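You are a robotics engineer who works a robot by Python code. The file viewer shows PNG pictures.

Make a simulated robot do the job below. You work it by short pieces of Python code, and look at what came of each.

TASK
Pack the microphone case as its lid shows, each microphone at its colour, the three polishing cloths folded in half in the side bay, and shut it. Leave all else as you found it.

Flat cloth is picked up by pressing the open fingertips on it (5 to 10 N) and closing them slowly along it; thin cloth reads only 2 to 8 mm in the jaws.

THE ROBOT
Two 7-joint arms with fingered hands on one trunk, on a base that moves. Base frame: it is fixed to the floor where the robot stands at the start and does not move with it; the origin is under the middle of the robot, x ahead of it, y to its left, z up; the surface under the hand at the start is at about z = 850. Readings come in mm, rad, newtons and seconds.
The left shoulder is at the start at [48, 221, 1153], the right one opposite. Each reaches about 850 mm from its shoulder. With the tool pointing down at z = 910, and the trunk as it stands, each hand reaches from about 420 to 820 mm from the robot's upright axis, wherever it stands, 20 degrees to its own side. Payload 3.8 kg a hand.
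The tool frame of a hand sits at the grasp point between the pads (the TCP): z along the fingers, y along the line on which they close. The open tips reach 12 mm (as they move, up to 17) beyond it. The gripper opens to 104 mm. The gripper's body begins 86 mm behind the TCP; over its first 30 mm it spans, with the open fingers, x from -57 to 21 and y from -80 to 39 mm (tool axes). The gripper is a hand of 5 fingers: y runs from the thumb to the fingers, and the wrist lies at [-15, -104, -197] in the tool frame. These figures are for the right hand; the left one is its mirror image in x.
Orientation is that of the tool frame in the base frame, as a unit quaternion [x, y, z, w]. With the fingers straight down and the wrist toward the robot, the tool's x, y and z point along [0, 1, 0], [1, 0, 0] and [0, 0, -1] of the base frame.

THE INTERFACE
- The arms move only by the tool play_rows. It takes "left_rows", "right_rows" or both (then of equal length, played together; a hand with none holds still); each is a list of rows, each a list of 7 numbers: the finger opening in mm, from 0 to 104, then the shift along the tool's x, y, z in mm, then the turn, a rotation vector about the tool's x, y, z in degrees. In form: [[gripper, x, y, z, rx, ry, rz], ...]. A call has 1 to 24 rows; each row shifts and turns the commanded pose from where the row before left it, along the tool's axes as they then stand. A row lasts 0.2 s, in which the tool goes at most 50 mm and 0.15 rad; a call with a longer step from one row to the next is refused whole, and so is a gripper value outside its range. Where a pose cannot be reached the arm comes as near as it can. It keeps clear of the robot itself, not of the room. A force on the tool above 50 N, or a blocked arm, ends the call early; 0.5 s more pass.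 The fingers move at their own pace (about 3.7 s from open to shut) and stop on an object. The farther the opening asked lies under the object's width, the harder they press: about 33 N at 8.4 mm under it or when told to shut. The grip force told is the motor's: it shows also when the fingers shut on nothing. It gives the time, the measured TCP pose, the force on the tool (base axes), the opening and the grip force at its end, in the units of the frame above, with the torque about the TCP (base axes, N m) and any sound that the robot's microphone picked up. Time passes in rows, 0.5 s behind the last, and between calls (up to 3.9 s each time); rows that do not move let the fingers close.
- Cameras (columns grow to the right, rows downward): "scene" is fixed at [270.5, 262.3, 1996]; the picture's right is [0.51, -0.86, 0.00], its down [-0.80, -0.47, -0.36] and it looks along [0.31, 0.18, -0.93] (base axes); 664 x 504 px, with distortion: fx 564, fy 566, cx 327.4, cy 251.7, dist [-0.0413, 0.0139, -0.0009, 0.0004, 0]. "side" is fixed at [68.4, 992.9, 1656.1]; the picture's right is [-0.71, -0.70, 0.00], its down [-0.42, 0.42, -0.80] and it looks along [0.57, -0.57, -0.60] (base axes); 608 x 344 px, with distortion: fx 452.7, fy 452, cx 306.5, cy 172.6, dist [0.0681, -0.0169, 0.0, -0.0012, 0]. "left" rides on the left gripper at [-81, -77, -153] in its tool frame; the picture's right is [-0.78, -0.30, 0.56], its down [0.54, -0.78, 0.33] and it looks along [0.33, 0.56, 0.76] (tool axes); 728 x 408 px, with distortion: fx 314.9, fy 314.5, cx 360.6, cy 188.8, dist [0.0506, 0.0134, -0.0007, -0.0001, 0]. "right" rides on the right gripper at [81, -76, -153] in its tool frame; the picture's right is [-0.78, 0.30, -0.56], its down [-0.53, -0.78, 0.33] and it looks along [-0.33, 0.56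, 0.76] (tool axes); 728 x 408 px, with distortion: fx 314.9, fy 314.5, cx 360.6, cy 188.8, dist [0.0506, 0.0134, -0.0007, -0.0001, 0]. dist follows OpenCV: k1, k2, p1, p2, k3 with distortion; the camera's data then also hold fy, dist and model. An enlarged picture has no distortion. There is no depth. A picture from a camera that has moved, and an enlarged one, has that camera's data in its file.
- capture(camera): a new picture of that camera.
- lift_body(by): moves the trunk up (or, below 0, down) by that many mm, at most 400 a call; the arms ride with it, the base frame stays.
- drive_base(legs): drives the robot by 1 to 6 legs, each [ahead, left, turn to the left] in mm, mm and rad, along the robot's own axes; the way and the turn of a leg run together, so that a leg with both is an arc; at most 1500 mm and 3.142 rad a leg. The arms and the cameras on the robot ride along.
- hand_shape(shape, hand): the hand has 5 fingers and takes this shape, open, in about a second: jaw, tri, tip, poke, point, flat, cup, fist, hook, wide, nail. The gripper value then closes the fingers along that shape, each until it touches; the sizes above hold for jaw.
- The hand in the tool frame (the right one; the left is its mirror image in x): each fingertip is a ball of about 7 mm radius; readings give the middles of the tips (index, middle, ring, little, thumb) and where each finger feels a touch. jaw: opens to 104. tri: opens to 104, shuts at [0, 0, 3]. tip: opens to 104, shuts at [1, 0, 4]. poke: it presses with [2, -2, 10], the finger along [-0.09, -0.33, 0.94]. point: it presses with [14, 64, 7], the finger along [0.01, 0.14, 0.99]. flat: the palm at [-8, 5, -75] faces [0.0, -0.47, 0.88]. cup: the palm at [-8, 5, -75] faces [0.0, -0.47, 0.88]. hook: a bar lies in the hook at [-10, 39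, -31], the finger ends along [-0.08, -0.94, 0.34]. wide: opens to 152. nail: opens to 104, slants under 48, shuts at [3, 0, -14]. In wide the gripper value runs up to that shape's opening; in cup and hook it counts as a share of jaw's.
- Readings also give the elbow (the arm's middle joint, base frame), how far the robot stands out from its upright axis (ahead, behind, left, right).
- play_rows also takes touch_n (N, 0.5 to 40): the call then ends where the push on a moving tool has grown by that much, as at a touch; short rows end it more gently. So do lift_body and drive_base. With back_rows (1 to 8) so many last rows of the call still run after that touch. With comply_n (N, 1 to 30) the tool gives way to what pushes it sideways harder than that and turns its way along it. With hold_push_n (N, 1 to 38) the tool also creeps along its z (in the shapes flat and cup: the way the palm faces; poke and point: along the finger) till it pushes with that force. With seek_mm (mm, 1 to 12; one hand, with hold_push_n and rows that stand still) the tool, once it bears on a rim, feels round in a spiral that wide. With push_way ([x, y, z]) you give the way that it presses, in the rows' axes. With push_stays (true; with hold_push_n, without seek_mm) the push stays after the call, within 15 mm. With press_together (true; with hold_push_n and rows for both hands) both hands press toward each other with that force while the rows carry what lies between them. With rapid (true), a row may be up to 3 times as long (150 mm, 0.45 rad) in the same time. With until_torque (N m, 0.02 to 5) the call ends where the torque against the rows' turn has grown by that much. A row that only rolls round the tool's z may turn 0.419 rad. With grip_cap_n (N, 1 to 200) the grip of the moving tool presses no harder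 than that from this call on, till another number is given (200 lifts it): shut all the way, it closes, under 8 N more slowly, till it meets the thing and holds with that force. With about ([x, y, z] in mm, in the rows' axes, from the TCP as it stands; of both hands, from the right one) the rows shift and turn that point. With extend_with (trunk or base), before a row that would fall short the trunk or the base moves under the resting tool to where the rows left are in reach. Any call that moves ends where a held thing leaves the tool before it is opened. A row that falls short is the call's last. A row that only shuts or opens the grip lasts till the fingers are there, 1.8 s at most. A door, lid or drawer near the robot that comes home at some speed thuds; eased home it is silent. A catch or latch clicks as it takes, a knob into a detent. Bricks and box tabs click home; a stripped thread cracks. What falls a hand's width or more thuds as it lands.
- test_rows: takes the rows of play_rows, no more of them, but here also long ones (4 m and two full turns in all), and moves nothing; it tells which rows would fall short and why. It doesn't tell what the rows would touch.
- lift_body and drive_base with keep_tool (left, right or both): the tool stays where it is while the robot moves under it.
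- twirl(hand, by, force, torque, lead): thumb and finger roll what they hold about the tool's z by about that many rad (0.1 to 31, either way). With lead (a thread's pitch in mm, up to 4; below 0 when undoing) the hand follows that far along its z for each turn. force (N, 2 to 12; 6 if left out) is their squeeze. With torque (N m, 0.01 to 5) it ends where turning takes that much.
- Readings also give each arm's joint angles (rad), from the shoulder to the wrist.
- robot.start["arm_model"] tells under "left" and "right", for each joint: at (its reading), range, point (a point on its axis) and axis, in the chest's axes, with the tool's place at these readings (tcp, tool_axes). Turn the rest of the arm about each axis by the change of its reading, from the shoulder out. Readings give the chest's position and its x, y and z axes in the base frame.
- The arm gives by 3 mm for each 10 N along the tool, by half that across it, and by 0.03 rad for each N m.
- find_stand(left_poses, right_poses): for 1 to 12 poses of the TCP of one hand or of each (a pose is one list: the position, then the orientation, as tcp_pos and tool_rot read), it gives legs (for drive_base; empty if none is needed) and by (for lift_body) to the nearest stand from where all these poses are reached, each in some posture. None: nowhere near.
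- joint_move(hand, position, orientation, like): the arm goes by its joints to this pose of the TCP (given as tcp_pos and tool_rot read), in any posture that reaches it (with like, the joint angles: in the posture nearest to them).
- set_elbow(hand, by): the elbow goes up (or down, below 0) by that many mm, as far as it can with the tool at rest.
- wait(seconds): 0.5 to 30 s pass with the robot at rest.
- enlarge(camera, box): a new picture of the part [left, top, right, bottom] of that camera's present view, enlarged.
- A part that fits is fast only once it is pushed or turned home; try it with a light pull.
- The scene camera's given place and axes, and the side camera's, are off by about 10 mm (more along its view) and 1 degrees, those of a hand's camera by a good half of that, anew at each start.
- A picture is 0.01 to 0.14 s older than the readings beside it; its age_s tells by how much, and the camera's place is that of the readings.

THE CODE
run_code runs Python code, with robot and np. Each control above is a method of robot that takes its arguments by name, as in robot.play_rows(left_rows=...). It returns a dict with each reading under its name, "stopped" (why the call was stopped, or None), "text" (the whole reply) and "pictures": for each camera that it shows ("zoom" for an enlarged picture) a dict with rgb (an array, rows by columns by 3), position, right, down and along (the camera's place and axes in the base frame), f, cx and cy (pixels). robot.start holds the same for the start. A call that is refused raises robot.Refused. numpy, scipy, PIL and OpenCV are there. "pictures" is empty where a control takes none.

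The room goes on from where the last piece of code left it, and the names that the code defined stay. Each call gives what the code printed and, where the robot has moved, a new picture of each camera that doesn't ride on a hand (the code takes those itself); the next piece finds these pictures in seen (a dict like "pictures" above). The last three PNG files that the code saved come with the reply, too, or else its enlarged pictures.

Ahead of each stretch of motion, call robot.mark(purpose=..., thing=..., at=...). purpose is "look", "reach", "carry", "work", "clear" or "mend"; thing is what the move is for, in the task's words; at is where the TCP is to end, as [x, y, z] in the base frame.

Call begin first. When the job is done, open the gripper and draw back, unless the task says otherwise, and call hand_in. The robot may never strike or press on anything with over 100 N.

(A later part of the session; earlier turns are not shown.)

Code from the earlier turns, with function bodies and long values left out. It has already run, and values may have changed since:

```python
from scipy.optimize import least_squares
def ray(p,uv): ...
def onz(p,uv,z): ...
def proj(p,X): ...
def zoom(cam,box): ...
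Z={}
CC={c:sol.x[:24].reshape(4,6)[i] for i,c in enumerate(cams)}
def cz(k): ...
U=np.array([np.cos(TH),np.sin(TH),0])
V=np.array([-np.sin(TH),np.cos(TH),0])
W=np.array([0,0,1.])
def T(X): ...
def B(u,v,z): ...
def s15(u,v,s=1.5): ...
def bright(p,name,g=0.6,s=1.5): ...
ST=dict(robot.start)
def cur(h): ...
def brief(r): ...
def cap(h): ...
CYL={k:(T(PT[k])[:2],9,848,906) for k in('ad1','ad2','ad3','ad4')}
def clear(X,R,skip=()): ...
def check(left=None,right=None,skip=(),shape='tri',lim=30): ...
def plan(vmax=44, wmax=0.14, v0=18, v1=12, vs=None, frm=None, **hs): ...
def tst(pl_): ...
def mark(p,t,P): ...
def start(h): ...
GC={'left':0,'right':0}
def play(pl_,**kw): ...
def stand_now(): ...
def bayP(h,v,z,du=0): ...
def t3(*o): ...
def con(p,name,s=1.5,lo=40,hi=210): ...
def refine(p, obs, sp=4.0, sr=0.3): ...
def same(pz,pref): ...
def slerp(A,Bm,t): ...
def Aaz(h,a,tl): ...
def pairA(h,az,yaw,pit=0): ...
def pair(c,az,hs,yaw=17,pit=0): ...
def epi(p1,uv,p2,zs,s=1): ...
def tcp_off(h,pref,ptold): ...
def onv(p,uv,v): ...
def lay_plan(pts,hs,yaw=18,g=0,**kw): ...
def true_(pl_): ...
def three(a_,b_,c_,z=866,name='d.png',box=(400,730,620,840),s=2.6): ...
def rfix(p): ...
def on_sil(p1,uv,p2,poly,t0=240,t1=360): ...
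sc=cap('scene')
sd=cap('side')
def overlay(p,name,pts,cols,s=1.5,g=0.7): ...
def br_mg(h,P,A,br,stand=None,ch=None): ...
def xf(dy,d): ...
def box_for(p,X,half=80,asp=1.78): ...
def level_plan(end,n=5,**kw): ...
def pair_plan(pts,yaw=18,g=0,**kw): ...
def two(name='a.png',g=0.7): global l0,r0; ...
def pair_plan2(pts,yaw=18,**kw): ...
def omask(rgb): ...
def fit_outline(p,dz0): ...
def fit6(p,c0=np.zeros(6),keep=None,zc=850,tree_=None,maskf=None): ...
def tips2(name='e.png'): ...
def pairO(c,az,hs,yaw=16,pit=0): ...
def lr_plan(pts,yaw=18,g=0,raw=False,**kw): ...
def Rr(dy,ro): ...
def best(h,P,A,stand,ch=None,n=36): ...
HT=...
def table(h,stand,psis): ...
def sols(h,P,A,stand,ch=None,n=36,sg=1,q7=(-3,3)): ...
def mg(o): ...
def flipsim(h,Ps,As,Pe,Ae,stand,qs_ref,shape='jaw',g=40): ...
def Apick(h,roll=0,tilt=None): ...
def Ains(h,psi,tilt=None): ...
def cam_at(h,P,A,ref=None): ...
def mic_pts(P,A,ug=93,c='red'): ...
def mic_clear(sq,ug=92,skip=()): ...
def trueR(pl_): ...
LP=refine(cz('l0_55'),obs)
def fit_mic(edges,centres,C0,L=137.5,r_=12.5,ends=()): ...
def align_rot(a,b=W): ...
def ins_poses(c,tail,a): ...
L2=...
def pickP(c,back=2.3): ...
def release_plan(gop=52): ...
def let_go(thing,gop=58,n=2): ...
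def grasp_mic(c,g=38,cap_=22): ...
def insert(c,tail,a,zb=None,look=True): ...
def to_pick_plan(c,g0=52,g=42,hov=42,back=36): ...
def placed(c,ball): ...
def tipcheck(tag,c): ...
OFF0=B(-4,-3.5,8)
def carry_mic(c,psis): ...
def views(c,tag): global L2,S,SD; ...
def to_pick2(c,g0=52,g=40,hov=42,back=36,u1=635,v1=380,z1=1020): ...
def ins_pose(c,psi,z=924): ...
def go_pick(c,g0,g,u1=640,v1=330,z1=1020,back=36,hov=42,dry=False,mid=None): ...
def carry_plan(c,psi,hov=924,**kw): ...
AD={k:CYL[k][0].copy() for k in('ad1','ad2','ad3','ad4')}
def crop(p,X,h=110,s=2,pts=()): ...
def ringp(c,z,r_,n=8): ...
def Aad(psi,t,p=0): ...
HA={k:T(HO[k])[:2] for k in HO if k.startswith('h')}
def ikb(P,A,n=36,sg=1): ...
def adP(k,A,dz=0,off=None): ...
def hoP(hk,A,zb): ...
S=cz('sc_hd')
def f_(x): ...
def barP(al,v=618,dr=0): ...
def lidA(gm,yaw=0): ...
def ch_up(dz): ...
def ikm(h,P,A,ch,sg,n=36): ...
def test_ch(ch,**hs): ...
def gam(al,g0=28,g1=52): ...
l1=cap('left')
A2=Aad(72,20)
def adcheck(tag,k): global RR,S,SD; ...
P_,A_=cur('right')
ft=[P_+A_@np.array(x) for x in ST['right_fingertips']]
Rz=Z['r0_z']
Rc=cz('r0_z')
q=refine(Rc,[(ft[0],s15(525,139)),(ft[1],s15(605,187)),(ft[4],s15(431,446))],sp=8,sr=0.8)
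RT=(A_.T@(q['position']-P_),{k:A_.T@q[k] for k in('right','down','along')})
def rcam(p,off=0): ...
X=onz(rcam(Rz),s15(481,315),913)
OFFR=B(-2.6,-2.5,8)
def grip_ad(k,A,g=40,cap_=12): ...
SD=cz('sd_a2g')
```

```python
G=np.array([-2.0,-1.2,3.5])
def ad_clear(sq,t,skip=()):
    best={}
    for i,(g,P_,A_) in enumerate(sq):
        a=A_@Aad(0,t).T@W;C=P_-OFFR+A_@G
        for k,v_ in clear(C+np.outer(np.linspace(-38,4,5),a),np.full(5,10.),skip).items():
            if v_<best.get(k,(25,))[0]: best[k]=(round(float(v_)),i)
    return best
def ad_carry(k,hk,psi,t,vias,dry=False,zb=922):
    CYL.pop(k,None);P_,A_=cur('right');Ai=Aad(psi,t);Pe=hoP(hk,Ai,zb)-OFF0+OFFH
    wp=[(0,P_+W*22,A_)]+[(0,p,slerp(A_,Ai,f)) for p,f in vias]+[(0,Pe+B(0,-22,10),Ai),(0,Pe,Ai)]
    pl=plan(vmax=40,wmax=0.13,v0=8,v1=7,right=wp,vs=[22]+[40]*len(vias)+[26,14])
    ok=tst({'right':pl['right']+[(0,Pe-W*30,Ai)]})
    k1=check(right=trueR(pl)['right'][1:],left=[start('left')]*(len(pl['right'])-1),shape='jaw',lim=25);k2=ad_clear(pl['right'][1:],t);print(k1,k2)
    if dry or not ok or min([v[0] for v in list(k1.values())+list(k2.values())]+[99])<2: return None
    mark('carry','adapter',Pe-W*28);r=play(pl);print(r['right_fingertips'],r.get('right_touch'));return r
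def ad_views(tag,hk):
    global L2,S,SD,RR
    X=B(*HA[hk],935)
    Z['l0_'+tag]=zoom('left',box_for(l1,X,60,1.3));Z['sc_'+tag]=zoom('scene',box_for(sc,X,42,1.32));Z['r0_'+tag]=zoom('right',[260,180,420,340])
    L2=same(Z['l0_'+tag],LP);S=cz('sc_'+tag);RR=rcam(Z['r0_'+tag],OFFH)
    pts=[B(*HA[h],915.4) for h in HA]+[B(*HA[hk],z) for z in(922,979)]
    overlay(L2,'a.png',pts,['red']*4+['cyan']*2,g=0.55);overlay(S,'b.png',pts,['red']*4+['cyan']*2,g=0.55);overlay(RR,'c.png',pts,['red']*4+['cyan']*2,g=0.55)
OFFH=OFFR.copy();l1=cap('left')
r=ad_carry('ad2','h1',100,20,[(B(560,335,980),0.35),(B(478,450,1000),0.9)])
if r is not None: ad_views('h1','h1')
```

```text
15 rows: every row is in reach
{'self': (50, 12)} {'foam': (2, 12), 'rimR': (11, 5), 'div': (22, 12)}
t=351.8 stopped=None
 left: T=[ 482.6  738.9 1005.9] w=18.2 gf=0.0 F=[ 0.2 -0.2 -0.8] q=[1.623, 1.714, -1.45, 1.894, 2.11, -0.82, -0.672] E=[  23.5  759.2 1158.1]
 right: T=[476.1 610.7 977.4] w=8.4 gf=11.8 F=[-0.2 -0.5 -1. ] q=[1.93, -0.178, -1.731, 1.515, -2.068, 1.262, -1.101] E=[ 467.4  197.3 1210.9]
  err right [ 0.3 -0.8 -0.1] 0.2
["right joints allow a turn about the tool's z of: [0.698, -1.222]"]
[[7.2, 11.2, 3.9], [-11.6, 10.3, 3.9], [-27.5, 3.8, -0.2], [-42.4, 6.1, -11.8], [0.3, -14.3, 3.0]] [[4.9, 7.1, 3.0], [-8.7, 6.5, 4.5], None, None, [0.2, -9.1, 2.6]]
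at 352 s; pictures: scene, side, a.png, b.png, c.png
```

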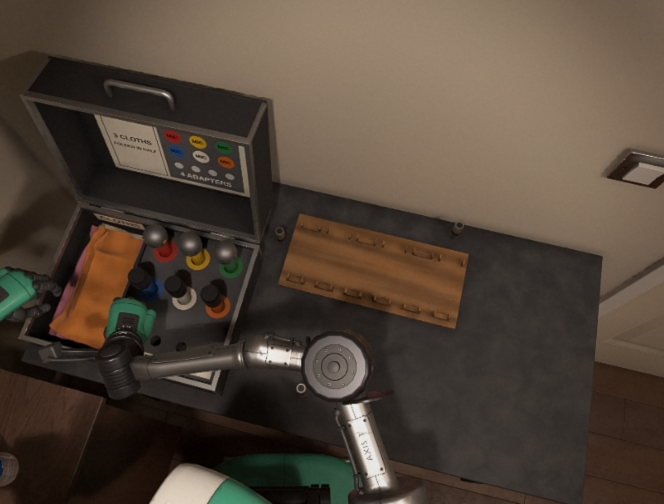

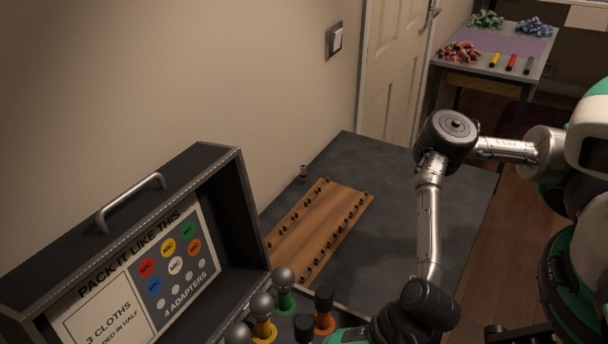

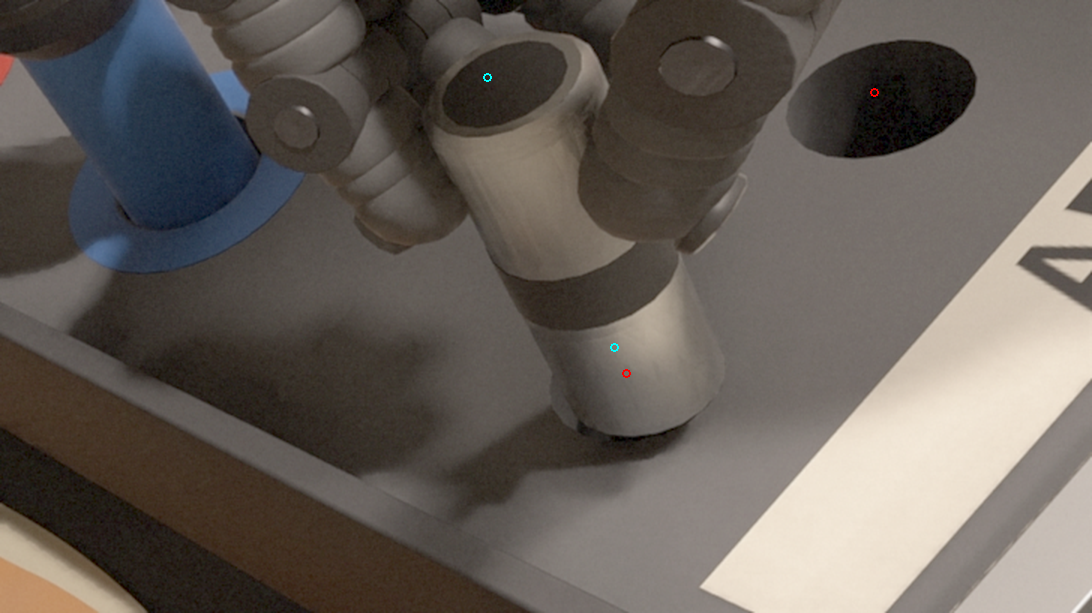

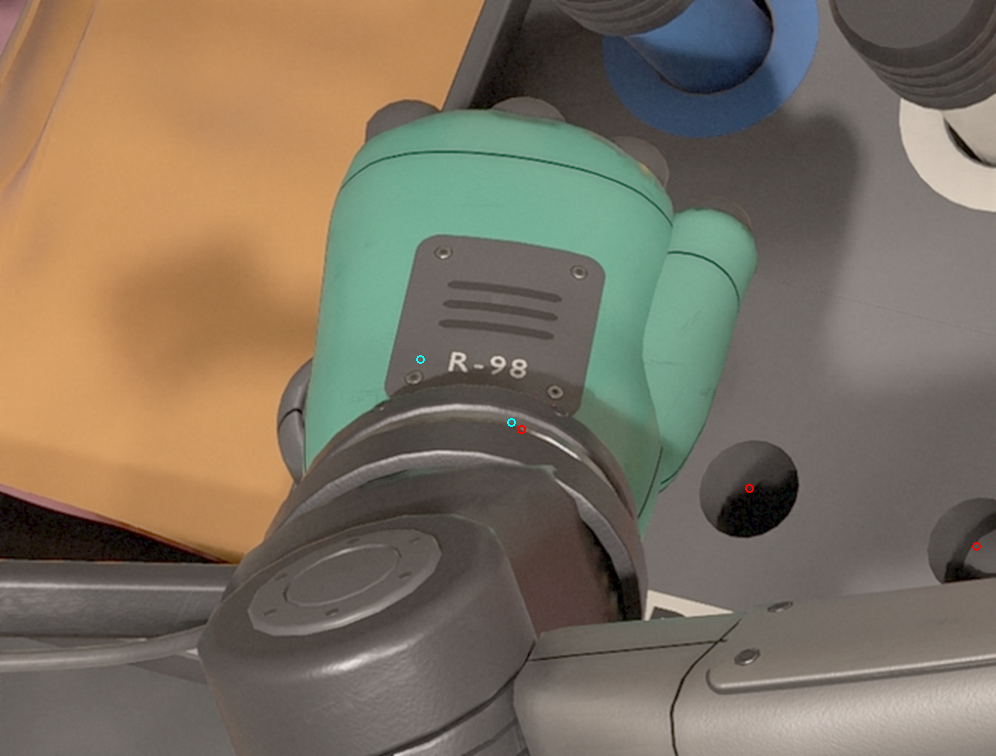

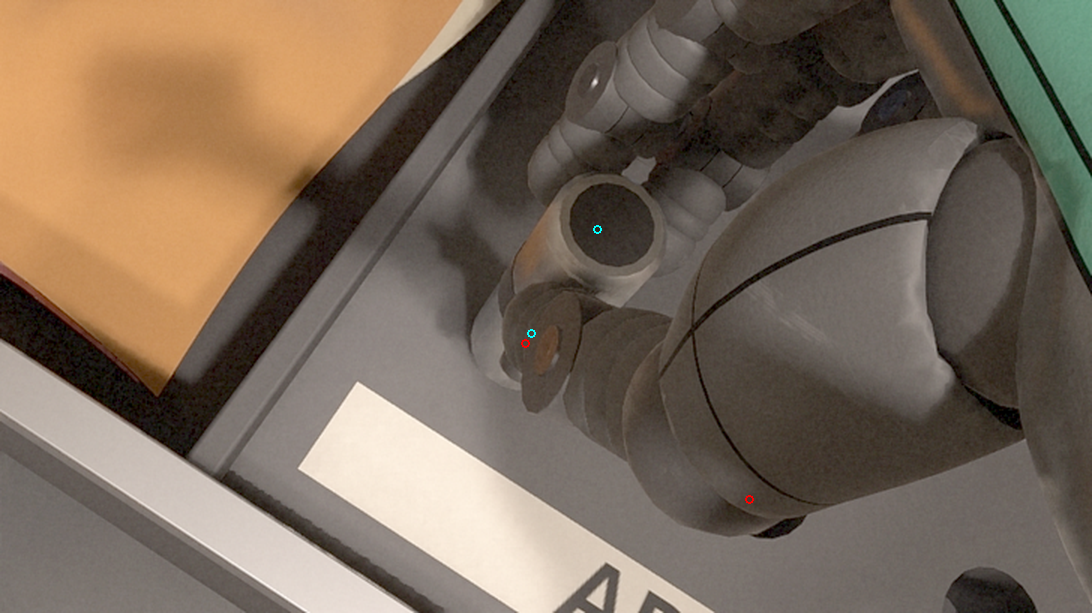

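```python
Sc=cz('sc_cab')
LB=[onz(Sc,s15(502,63.5),915.6),onz(Sc,s15(485.5,105),915.6)];print([T(x) for x in LB],[T(onz(Sc,s15(*x),915.4)) for x in[(573,21.5),(680,48.5),(788,76),(897.5,104)]])
Z['l0_w']=zoom('left',[430,0,728,240]);Z['r0_w']=zoom('right',[200,150,520,400])
Lw=same(Z['l0_w'],LP);Rw=rcam(Z['r0_w'],OFFH)
pts=[B(*HA[h],915.4) for h in HA]+LB+[B(*HT[c],915.4) for c in('blue','white','red')]
overlay(Lw,'a.png',pts,['red']*9,g=0.55,s=2);overlay(Rw,'b.png',pts,['red']*9,g=0.55,s=2)
```

```text
[array([450.8, 636.7, 915.6]), array([431.2, 636.7, 915.6])] [array([477.1, 612.5, 915.4]), array([477.4, 560.4, 915.4]), array([477.6, 508.1, 915.4]), array([477.7, 455.6, 915.4])]
at 352 s; pictures: a.png, b.png
```

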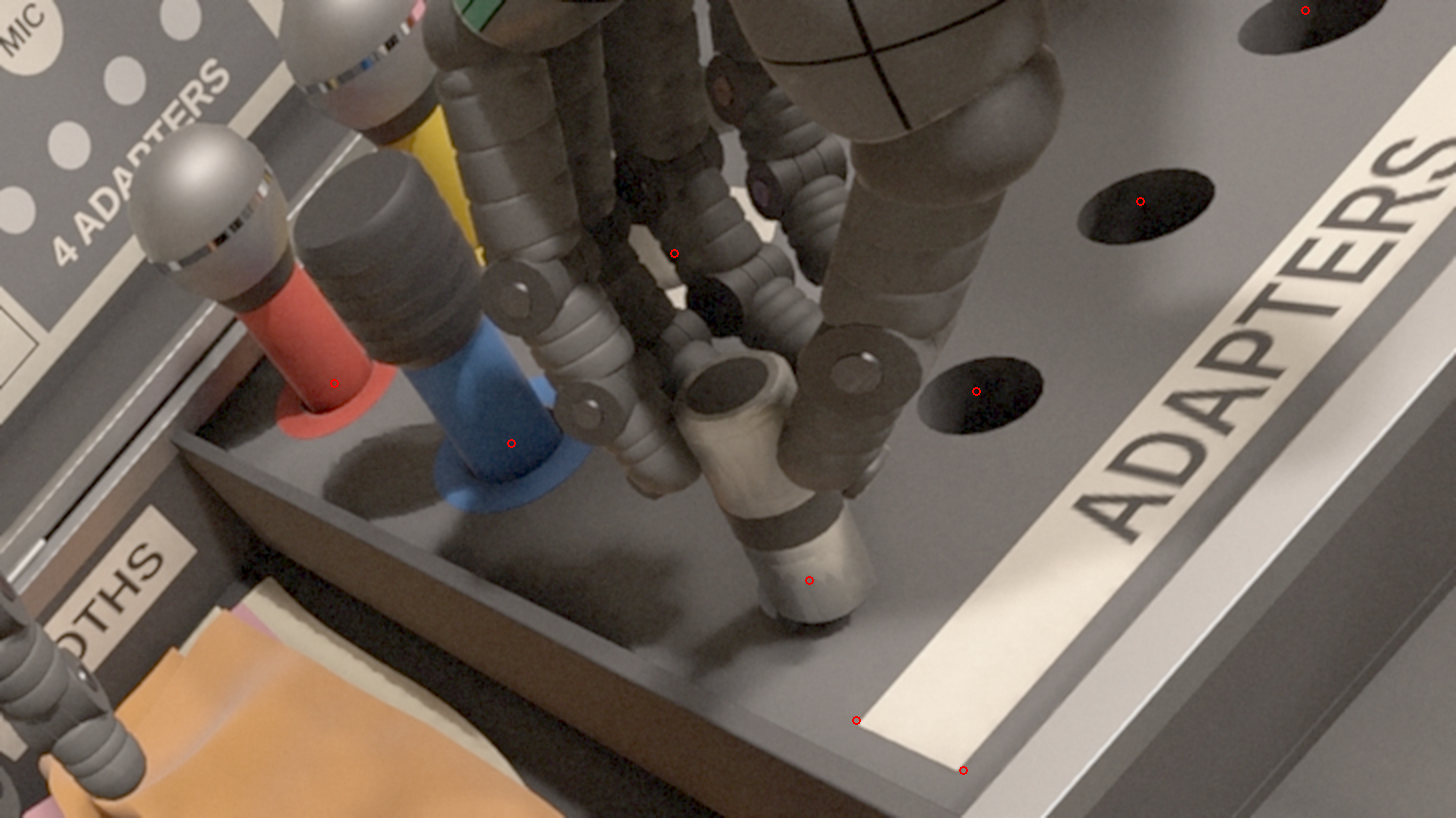

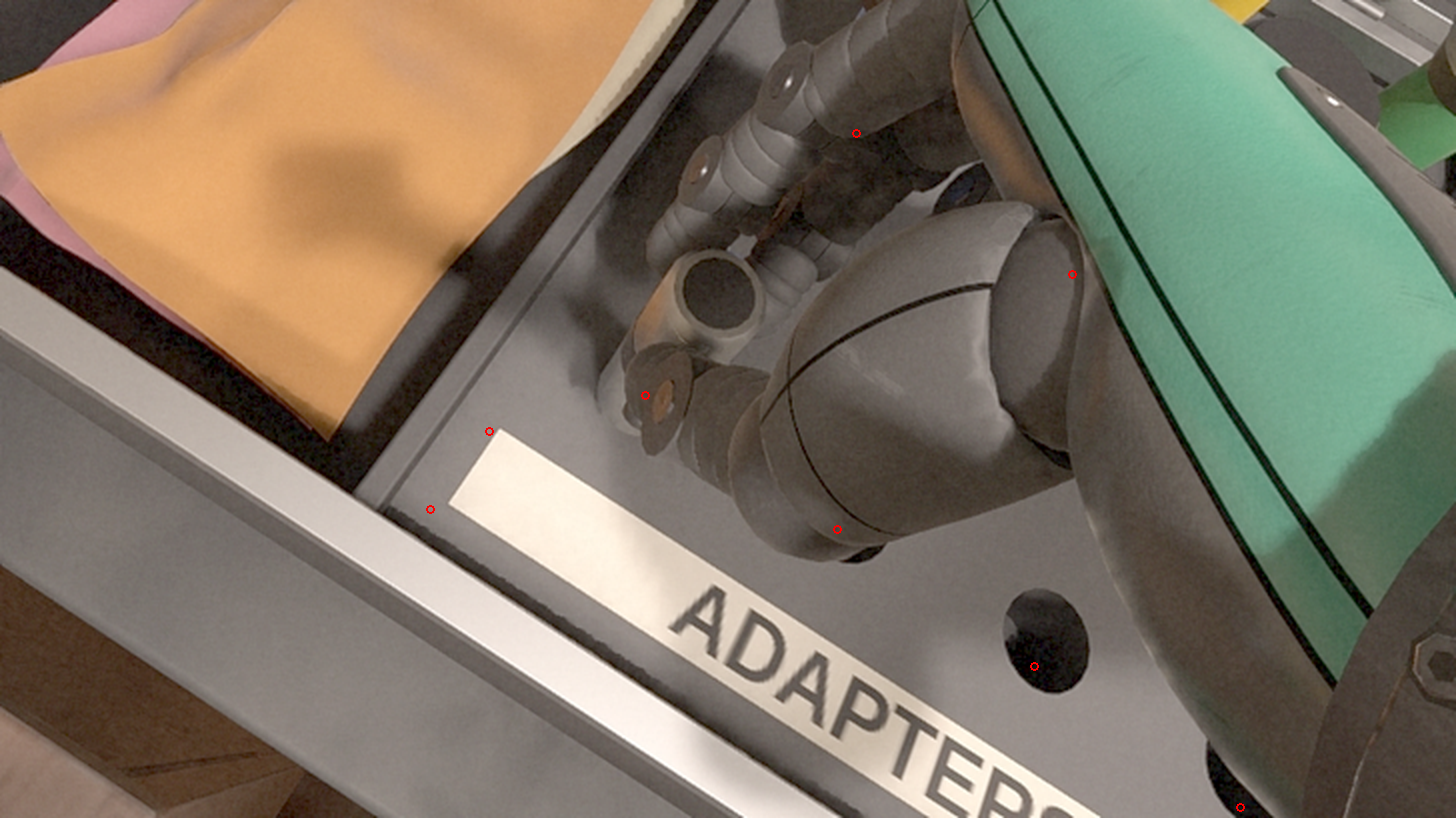

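```python
HA['h1']=np.array([477.2,612.7]);HA['h4']=np.array([477.8,455.7])
Hs=lambda h:B(*HA[h],915.4)
LP2=refine(Lw,[(Hs('h2'),s15(981,395,2)),(Hs('h3'),s15(1146.5,206,2)),(LB[0],s15(858,723,2)),(LB[1],s15(963,772,2)),(B(*HT['blue'],915.4),s15(513,447,2))],sp=3,sr=0.4)
RP=refine(same(Rw,rcam(Rw,OFFH)),[(LB[0],s15(499,429,2)),(LB[1],s15(448.5,502,2)),(Hs('h3'),s15(1046.5,640.5,2))],sp=10,sr=2)
L2=same(L2,LP2);RR=same(RR,RP)
def fit_ad(edges,tops,bots,C0,r_=9.5,Lh=57):
    E=[ray(p,uv) for p,uv in edges];Cc=[ray(p,uv) for p,uv in tops];Bo=[ray(p,uv) for p,uv in bots]
    def f(x):
        C=x[:3];a=B(x[3],x[4],1);a/=np.linalg.norm(a);o=[];Cb=C-Lh*a
        for p0,d in E: n=np.cross(d,a);n/=np.linalg.norm(n);o.append(abs((C-p0)@n)-x[5])
        for p0,d in Cc: o+=list(0.5*np.cross(C-p0,d))
        for p0,d in Bo: o.append(np.linalg.norm(p0+d*((Cb-p0)@a)/(d@a)-Cb)-x[5])
        return np.r_[o,(C-C0)*0.05,x[3:5]*5,(x[5]-r_)*1]
    s=least_squares(f,np.r_[C0,0,0,r_]);C=s.x[:3];a=B(s.x[3],s.x[4],1);a/=np.linalg.norm(a)
    print('top',T(C),'bottom',T(C-Lh*a),'tilt',np.round(np.degrees(s.x[3:5]),1),'r',s.x[5].round(1),'res',np.round(s.fun[:-6],1));return C-Lh*a,a
bt,a=fit_ad([(L2,s15(*x)) for x in[(470,215),(545,355),(686,265),(718,345)]]+[(RR,s15(*x)) for x in[(545,215),(480,308),(635,292)]],[(L2,s15(503.5,84)),(RR,s15(612,224))],[(L2,s15(*x)) for x in[(575,420),(605,433),(640,434),(680,424),(710,400)]]+[(RR,s15(*x)) for x in[(471,345),(478,366),(497,381)]],B(*HA['h1'],979))
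print(T(bt)[:2]-HA['h1'])
ring=[bt+9.5*(U*np.cos(t)+V*np.sin(t)) for t in np.arange(12)*np.pi/6];hr=ringp(HA['h1'],915.4,11,12)
overlay(L2,'a.png',ring+hr+[bt+57*a],['cyan']*12+['red']*14,g=0.55);overlay(RR,'b.png',ring+hr+[bt+57*a],['cyan']*12+['red']*14,g=0.55)
```

```text
shift [-1.3  0.4 -1.2] [ 0.2 -0.3 -0.4] res 1.3
shift [-3.7 -7.6  4. ] [ 0.8 -1.   2.3] res 1.9
top [478.7 609.7 975.7] bottom [473.1 614.7 919.2] tilt [ 5.7 -5.1] r 9.7 res [ 0.3 -0.5  0.   0.  -0.   0.4  0.4  0.4  0.4  0.3 -0.  -0.1 -0.  -0.  -0.2 -0.1  0.2 -0.2  0.1  0.2 -0.4]
[-4.1  2. ]
at 352 s; pictures: a.png, b.png
```

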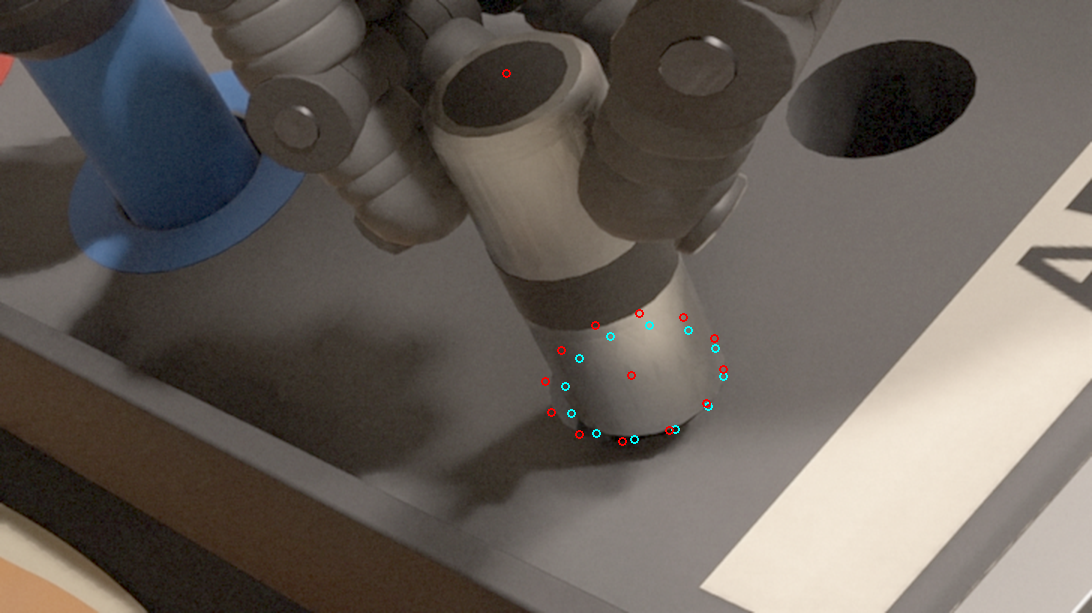

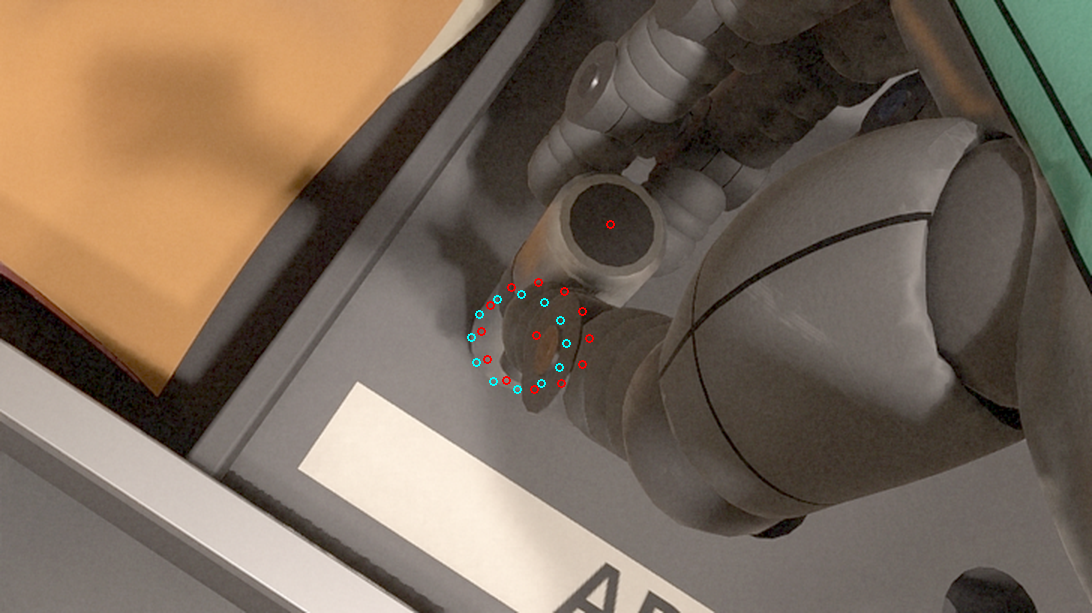

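```python
Sa=cz('sc_ad2');Sd=cz('sd_a2')
qc=proj(Sa,B(*AD['ad2'],880));x0,y0=int(qc[0]-90),int(qc[1]-90)
cr=lambda x,y:((x-360+.5)/2-.5+x0,(y+.5)/2-.5+y0)
top=t3((Sa,cr(535.5,144)),(Sd,s15(672,422,2)))
E=[ray(Sd,s15(*x,2)) for x in[(622,470),(616,600),(717,470),(707,600)]]+[ray(Sa,cr(*x)) for x in[(481,180),(489,235),(596,170),(601,230)]]
print([round(abs((top-p0)@np.cross(d,W))/np.linalg.norm(np.cross(d,W)),1) for p0,d in E])
for Lh in(57,59,61,63):
    print(Lh,[round(np.linalg.norm(onz(p,uv,top[2]-Lh)[:2]-top[:2]),1) for p,uv in[(Sd,s15(661,652,2)),(Sa,cr(550,288))]])
overlay(Sd,'a.png',ringp(T(top)[:2],top[2]-60,9.7,16),['cyan']*17,s=2,g=0.45)
```

```text
[613.7 308.6 904.9] [0.3, 0.3]
[np.float64(9.8), np.float64(9.5), np.float64(9.5), np.float64(9.4), np.float64(10.1), np.float64(10.6), np.float64(9.3), np.float64(8.7)]
57 [np.float64(11.4), np.float64(10.0)]
59 [np.float64(9.7), np.float64(9.5)]
61 [np.float64(8.1), np.float64(9.0)]
63 [np.float64(6.4), np.float64(8.5)]
at 352 s; pictures: a.png
```

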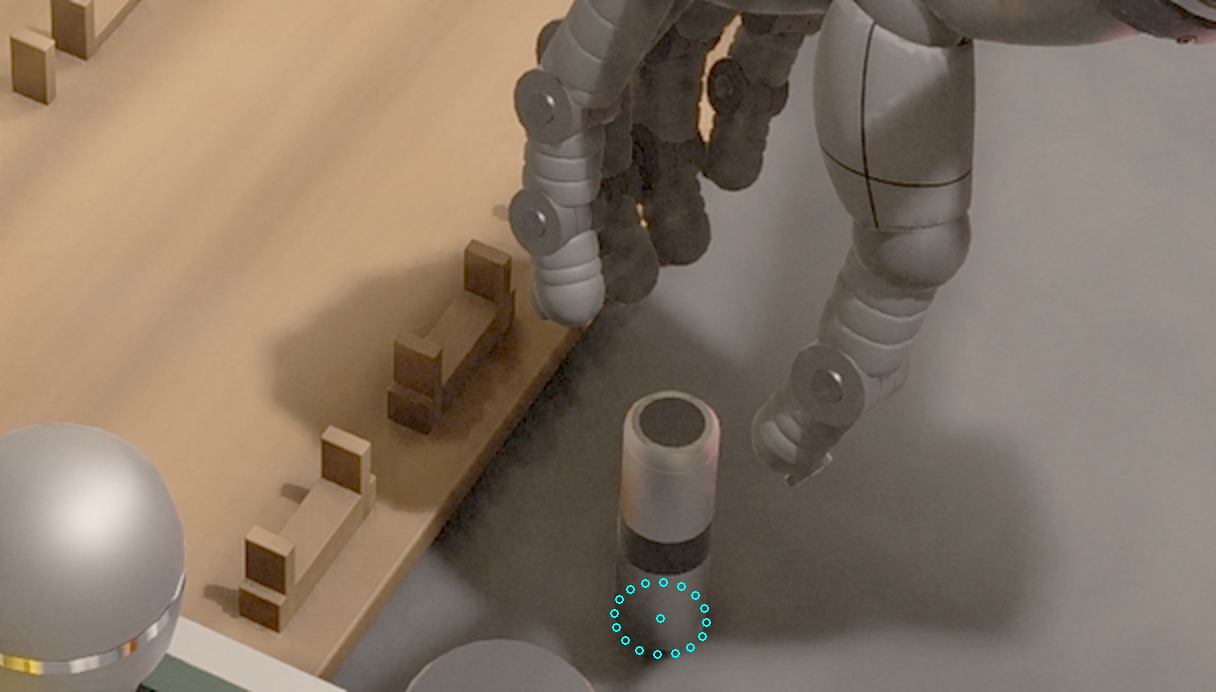

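```python
args=([(L2,s15(*x)) for x in[(470,215),(545,355),(686,265),(718,345)]]+[(RR,s15(*x)) for x in[(545,215),(480,308),(635,292)]],[(L2,s15(503.5,84)),(RR,s15(612,224))],[(L2,s15(*x)) for x in[(575,420),(605,433),(640,434),(680,424),(710,400)]]+[(RR,s15(*x)) for x in[(471,345),(478,366),(497,381)]],B(*HA['h1'],979))
for Lh in(59,60,61): bt,a=fit_ad(*args,Lh=Lh);print(T(bt)[:2]-HA['h1'])
P_,A_=cur('right');print('G true by OFFH',T(P_+A_@G-OFFH))
# left view only, with known top height
for zt in(976,979,982): print(zt,T(onz(L2,s15(503.5,84),zt)),T(onz(L2,s15(641,381),zt-60)), T(onz(RR,s15(612,224),zt)),T(onz(RR,s15(519,341),zt-60)))
```

```text
top [478.  609.8 977.6] bottom [473.3 614.6 919. ] tilt [ 4.7 -4.7] r 9.7 res [ 0.5 -0.5 -0.1  0.1 -0.2  0.5  0.4  0.7  0.8  0.4 -0.1 -0.  -0.1 -0.1 -0.2 -0.2  0.1 -0.2  0.2  0.3 -0.3]
[-3.9  1.9]
top [477.7 609.9 978.5] bottom [473.4 614.6 918.8] tilt [ 4.2 -4.6] r 9.7 res [ 0.6 -0.5 -0.1  0.1 -0.3  0.5  0.5  0.8  1.   0.4 -0.1 -0.  -0.1 -0.1 -0.3 -0.3  0.  -0.2  0.3  0.4 -0.3]
[-3.8  1.9]
top [477.4 609.9 979.4] bottom [473.5 614.6 918.7] tilt [ 3.7 -4.4] r 9.7 res [ 0.6 -0.5 -0.1  0.1 -0.4  0.6  0.5  1.   1.2  0.5 -0.2  0.  -0.1 -0.1 -0.3 -0.4 -0.1 -0.3  0.4  0.4 -0.2]
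[-3.7  1.9]
G true by OFFH [477.6 612.3 965.4]
976 [477.7 611.4 976. ] [475.2 613.2 916. ] [478.8 609.6 976. ] [474.1 614.9 916. ]
979 [475.1 613.3 979. ] [473.4 614.6 919. ] [477.4 609.5 979. ] [473.1 614.8 919. ]
982 [472.5 615.3 982. ] [471.6 616.  922. ] [476.  609.4 982. ] [472.1 614.6 922. ]
at 352 s; pictures: none, as the robot has not moved
```

```python
def ad_insert(hk,bt,a,clr=5,look=True):
    P_,A_=cur('right');tt=A_.T@(bt-P_);An=align_rot(a)@A_;fz=lambda z:B(*HA[hk],z)-An@tt
    for z in range(876,912,1):
        k=check(right=[(g,fz(z)-OFFH,An) for g in(10,32)],shape='jaw',lim=25)
        if min([v[0] for n,v in k.items()]+[99])>=clr: break
    print('foot z',z,k,T(fz(z)))
    z0=max(bt[2],918.5);w1=plan(vmax=6,wmax=0.04,v0=5,v1=4,right=[(0,fz(z0),An)]);n=int(np.ceil((z0-z)/5))
    sq=w1['right']+[(0,fz(zz),An) for zz in np.r_[z0-2,np.linspace(z0-2,z,n+1)[1:]]]
    if not tst({'right':sq}): return None
    mark('carry','adapter',fz(z));r=play({'right':sq},touch_n=4)
    bright(zoom('left',box_for(l1,B(*HA[hk],935),60,1.3)),'a.png',0.55);return r
a=B(np.radians(2.5),np.radians(-2.3),1);a/=np.linalg.norm(a);bt=B(473.5,614.6,919)
P_,A_=cur('right');BT1=A_.T@(bt+OFFH-P_);AX_1=A_.T@a
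r=ad_insert('h1',bt,a)
```

```text
foot z 886 {'r:foam': (5, 0), 'r:div': (15, 1), 'r:rimN': (24, 1)} [477.2 611.1 944.6]
10 rows: every row is in reach
t=354.2 stopped=None
 left: T=[ 482.9  738.8 1005.8] w=18.2 gf=0.0 F=[ 0.   0.1 -0.6] q=[1.621, 1.714, -1.454, 1.894, 2.11, -0.819, -0.674] E=[  23.5  759.2 1158.1]
 right: T=[478.1 611.2 944.8] w=8.4 gf=12.0 F=[-0.1 -1.3 -0.5] q=[1.676, -0.194, -1.63, 1.485, -2.328, 1.412, -1.199] E=[ 470.2  203.8 1143.9]
  err right [0.9 0.1 0.2] 0.4
["right joints allow a turn about the tool's z of: [0.524, -1.222]"]
at 354 s; pictures: scene, side, a.png
```

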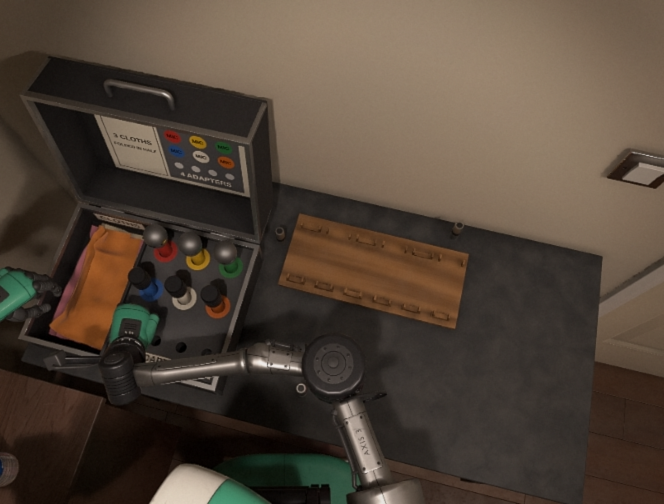

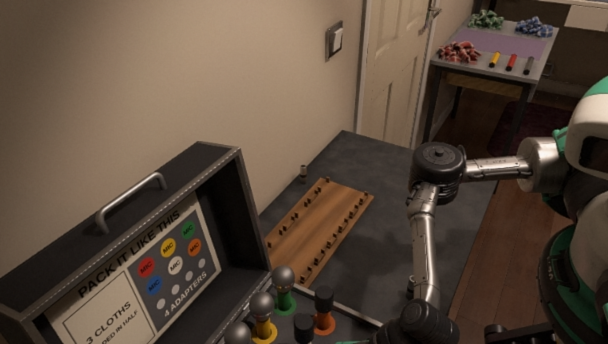

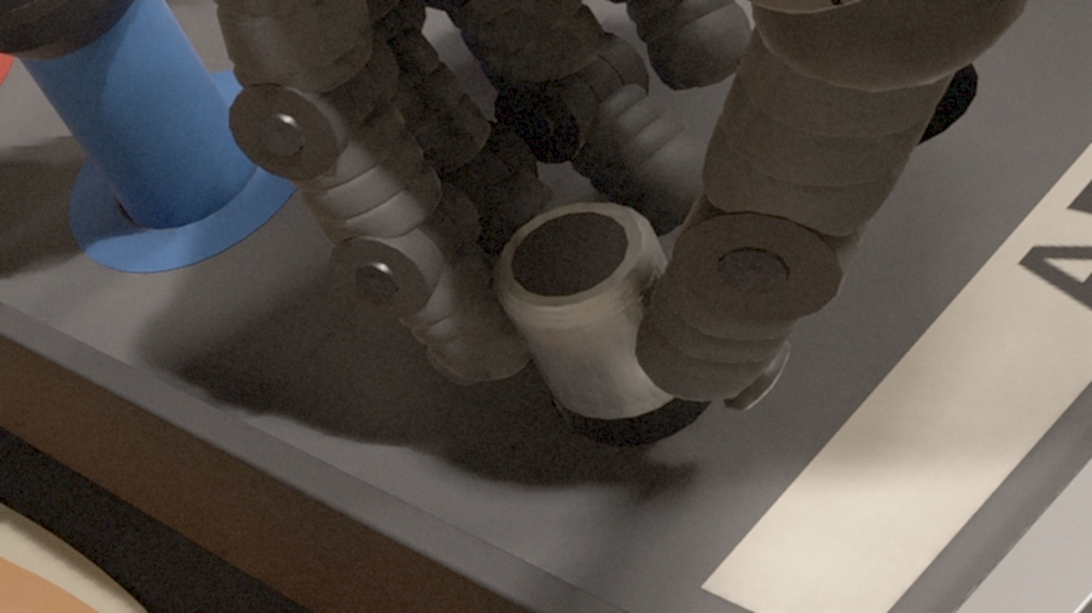

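```python
def ad_release(hk,g=34):
    mark('clear','adapter',cur('right')[0]+W*40)
    r=robot.play_rows(right_rows=[[g,0,0,0,0,0,0]]*2);GC['right']=g;brief(r);print([l for l in r['text'].split('\n') if 'sound' in l.lower() or 'heard' in l.lower()])
    CYL['A_'+hk]=(HA[hk],10,900,940);return r
r=ad_release('h1')
Z['l0_h1s']=zoom('left',box_for(l1,B(*HA['h1'],935),60,1.3));L2=same(Z['l0_h1s'],LP2)
overlay(L2,'a.png',[B(*HA['h1'],z) for z in(915.4,920,925,930,935,940,945)],['cyan']*7,g=0.55)
def ad_reach(k,psi,t,vias,g=38,dz=34,dry=False,up=30,pre=B(-2,0,36)):
    P_,A_=cur('right');A=Aad(psi,t);Ph=adP(k,A,dz,OFFR)
    wp=[(GC['right'],P_+W*up,A_)]+[(g,p,slerp(A_,A,f)) for p,f in vias]+[(g,Ph+pre,A),(g,Ph,A)]
    pl=plan(vmax=44,wmax=0.14,v0=10,v1=8,right=wp,vs=[26]+[44]*len(vias)+[30,16])
    ok=tst({'right':pl['right']+[(g,Ph-W*dz,A)]})
    k1=check(right=trueR(pl)['right'][1:],left=[start('left')]*(len(pl['right'])-1),shape='jaw',lim=30);print(k1,'at grip',check(right=[(g,Ph-W*dz-OFFR,A)],shape='jaw',skip=(k,)))
    if dry or not ok or min([v[0] for v in k1.values()]+[99])<6: return None
    mark('reach','adapter',Ph-W*dz);return play(pl)
OFFR=B(-3.5,-3,8)
for psi,t in((88,20),(80,24),(92,24)):
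    ad_reach('ad4',psi,t,[(B(480,520,1025),0.1),(B(560,375,1040),0.5),(B(700,355,1010),0.9)],dry=True,pre=B(-8,-10,30))
```

```text
t=355.8 stopped=None
 left: T=[ 482.7  739.  1006. ] w=18.2 gf=0.1 F=[-0.2 -0.5 -0.6] q=[1.623, 1.714, -1.454, 1.894, 2.11, -0.819, -0.674] E=[  23.5  759.2 1158.1]
 right: T=[477.7 611.5 944.8] w=33.1 gf=0.1 F=[-0.2 -0.3 -0.2] q=[1.676, -0.194, -1.63, 1.485, -2.328, 1.412, -1.199] E=[ 470.2  203.8 1143.9]
[]
17 rows: every row is in reach
{'r:H_blue': (27, 0), 'r:H_white': (27, 1), 'r:A_h1': (29, 0), 'self': (46, 0), 'r:H_orange': (21, 5), 'r:lid': (8, 14), 'r:rimR': (23, 14), 'r:rimF': (23, 14), 'r:ad4': (18, 14), 'r:foam': (25, 14)} at grip {'r:foam': (23, 0), 'r:rimR': (23, 0), 'r:rimF': (23, 0), 'r:tray': (25, 0), 'r:lid': (14, 0)}
17 rows: every row is in reach
{'r:H_blue': (27, 0), 'r:H_white': (27, 1), 'r:A_h1': (29, 0), 'self': (46, 0), 'r:H_orange': (21, 5), 'r:lid': (10, 14), 'r:rimR': (21, 14), 'r:rimF': (21, 14), 'r:ad4': (17, 14), 'r:foam': (23, 14)} at grip {'r:table': (28, 0), 'r:foam': (21, 0), 'r:rimR': (21, 0), 'r:rimF': (21, 0), 'r:tray': (23, 0), 'r:lid': (19, 0)}
17 rows: every row is in reach
{'r:H_blue': (27, 0), 'r:H_white': (27, 1), 'r:A_h1': (29, 0), 'self': (46, 0), 'r:H_orange': (21, 5), 'r:lid': (6, 14), 'r:rimR': (24, 14), 'r:rimF': (24, 14), 'r:ad4': (17, 14), 'r:foam': (26, 14)} at grip {'r:table': (28, 0), 'r:foam': (24, 0), 'r:rimR': (24, 0), 'r:rimF': (24, 0), 'r:tray': (23, 0), 'r:lid': (13, 0)}
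at 356 s; pictures: scene, side, a.png
```

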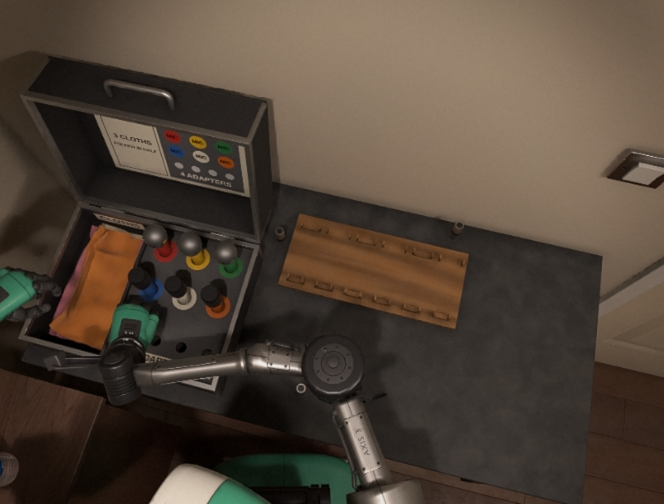

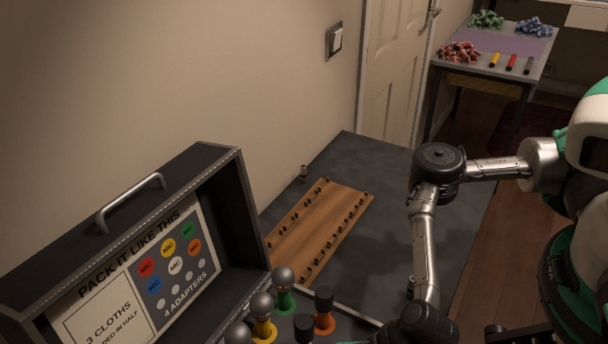

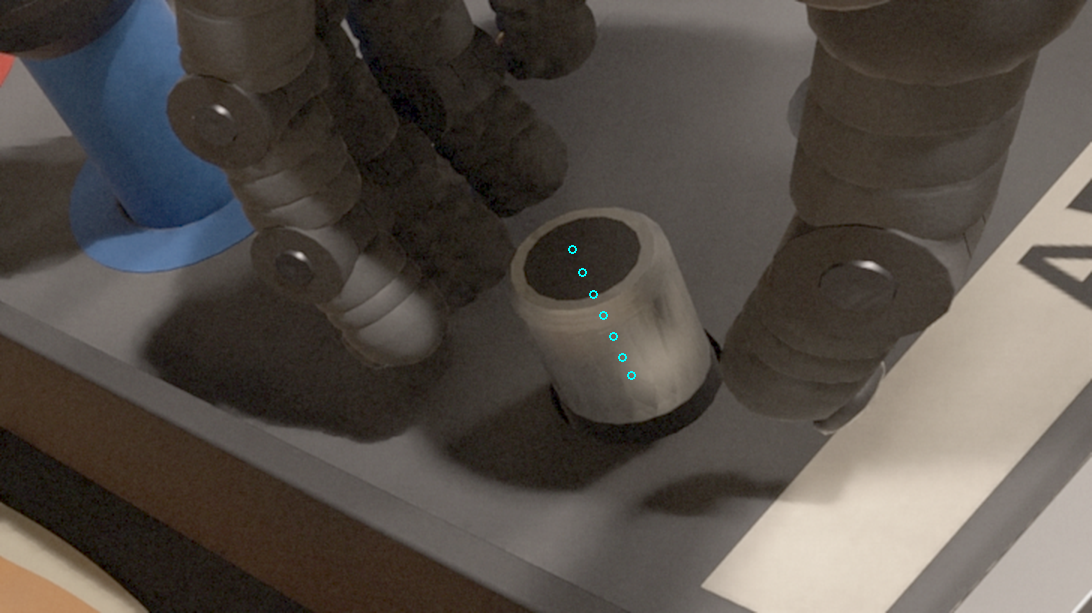

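```python
CYL['A_h1']=(HA['h1'],10,900,945)
def ad_look(tag,k):
    global RR,S,SD
    P_,A_=cur('right');ft=[P_+A_@np.array(x)-OFFR for x in ST['right_fingertips']]
    Z['r0_'+tag]=zoom('right',[280,170,440,330]);RR=rcam(Z['r0_'+tag],OFFR)
    Z['sd_'+tag]=zoom('side',box_for(sd,B(*AD[k],915),32,1.76));SD=cz('sd_'+tag);Z['sc_'+tag]=zoom('scene',box_for(sc,B(*AD[k],915),42,1.32));S=cz('sc_'+tag)
    pts=ft+[B(*AD[k],905)];cl=['cyan']*5+['red']
    overlay(RR,'a.png',pts,cl,g=0.5);overlay(SD,'b.png',pts,cl,s=2,g=0.55);overlay(S,'c.png',pts,cl,g=0.55)
r=ad_reach('ad4',80,23,[(B(480,520,1025),0.1),(B(560,375,1040),0.5),(B(700,345,1005),0.9)],pre=B(-12,-18,24),dz=32)
if r is not None: ad_look('a4','ad4')
```

```text
17 rows: every row is in reach
{'r:H_blue': (27, 0), 'r:H_white': (27, 1), 'r:A_h1': (24, 0), 'self': (46, 0), 'r:H_orange': (21, 5), 'r:foam': (22, 14), 'r:rimR': (21, 14), 'r:rimF': (21, 14), 'r:lid': (10, 14), 'r:ad4': (16, 14)} at grip {'r:table': (29, 0), 'r:foam': (21, 0), 'r:rimR': (20, 0), 'r:rimF': (20, 0), 'r:tray': (24, 0), 'r:lid': (18, 0)}
t=359.3 stopped=None
 left: T=[ 482.9  739.  1005.9] w=18.2 gf=0.1 F=[ 0.2 -0.4 -0.8] q=[1.625, 1.716, -1.449, 1.895, 2.11, -0.822, -0.67] E=[  23.7  759.4 1157. ]
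 right: T=[761.3 390.9 936.1] w=37.6 gf=0.0 F=[-0.3 -0.2 -0.3] q=[1.628, 0.464, -1.578, 1.461, -2.295, 1.127, -1.415] E=[ 511.4   18.4 1129.8]
  err right [1.1 0.7 0.6] 0.4
["right joints allow a turn about the tool's z of: [1.222, -0.873]"]
at 359 s; pictures: scene, side, a.png, b.png, c.png
```

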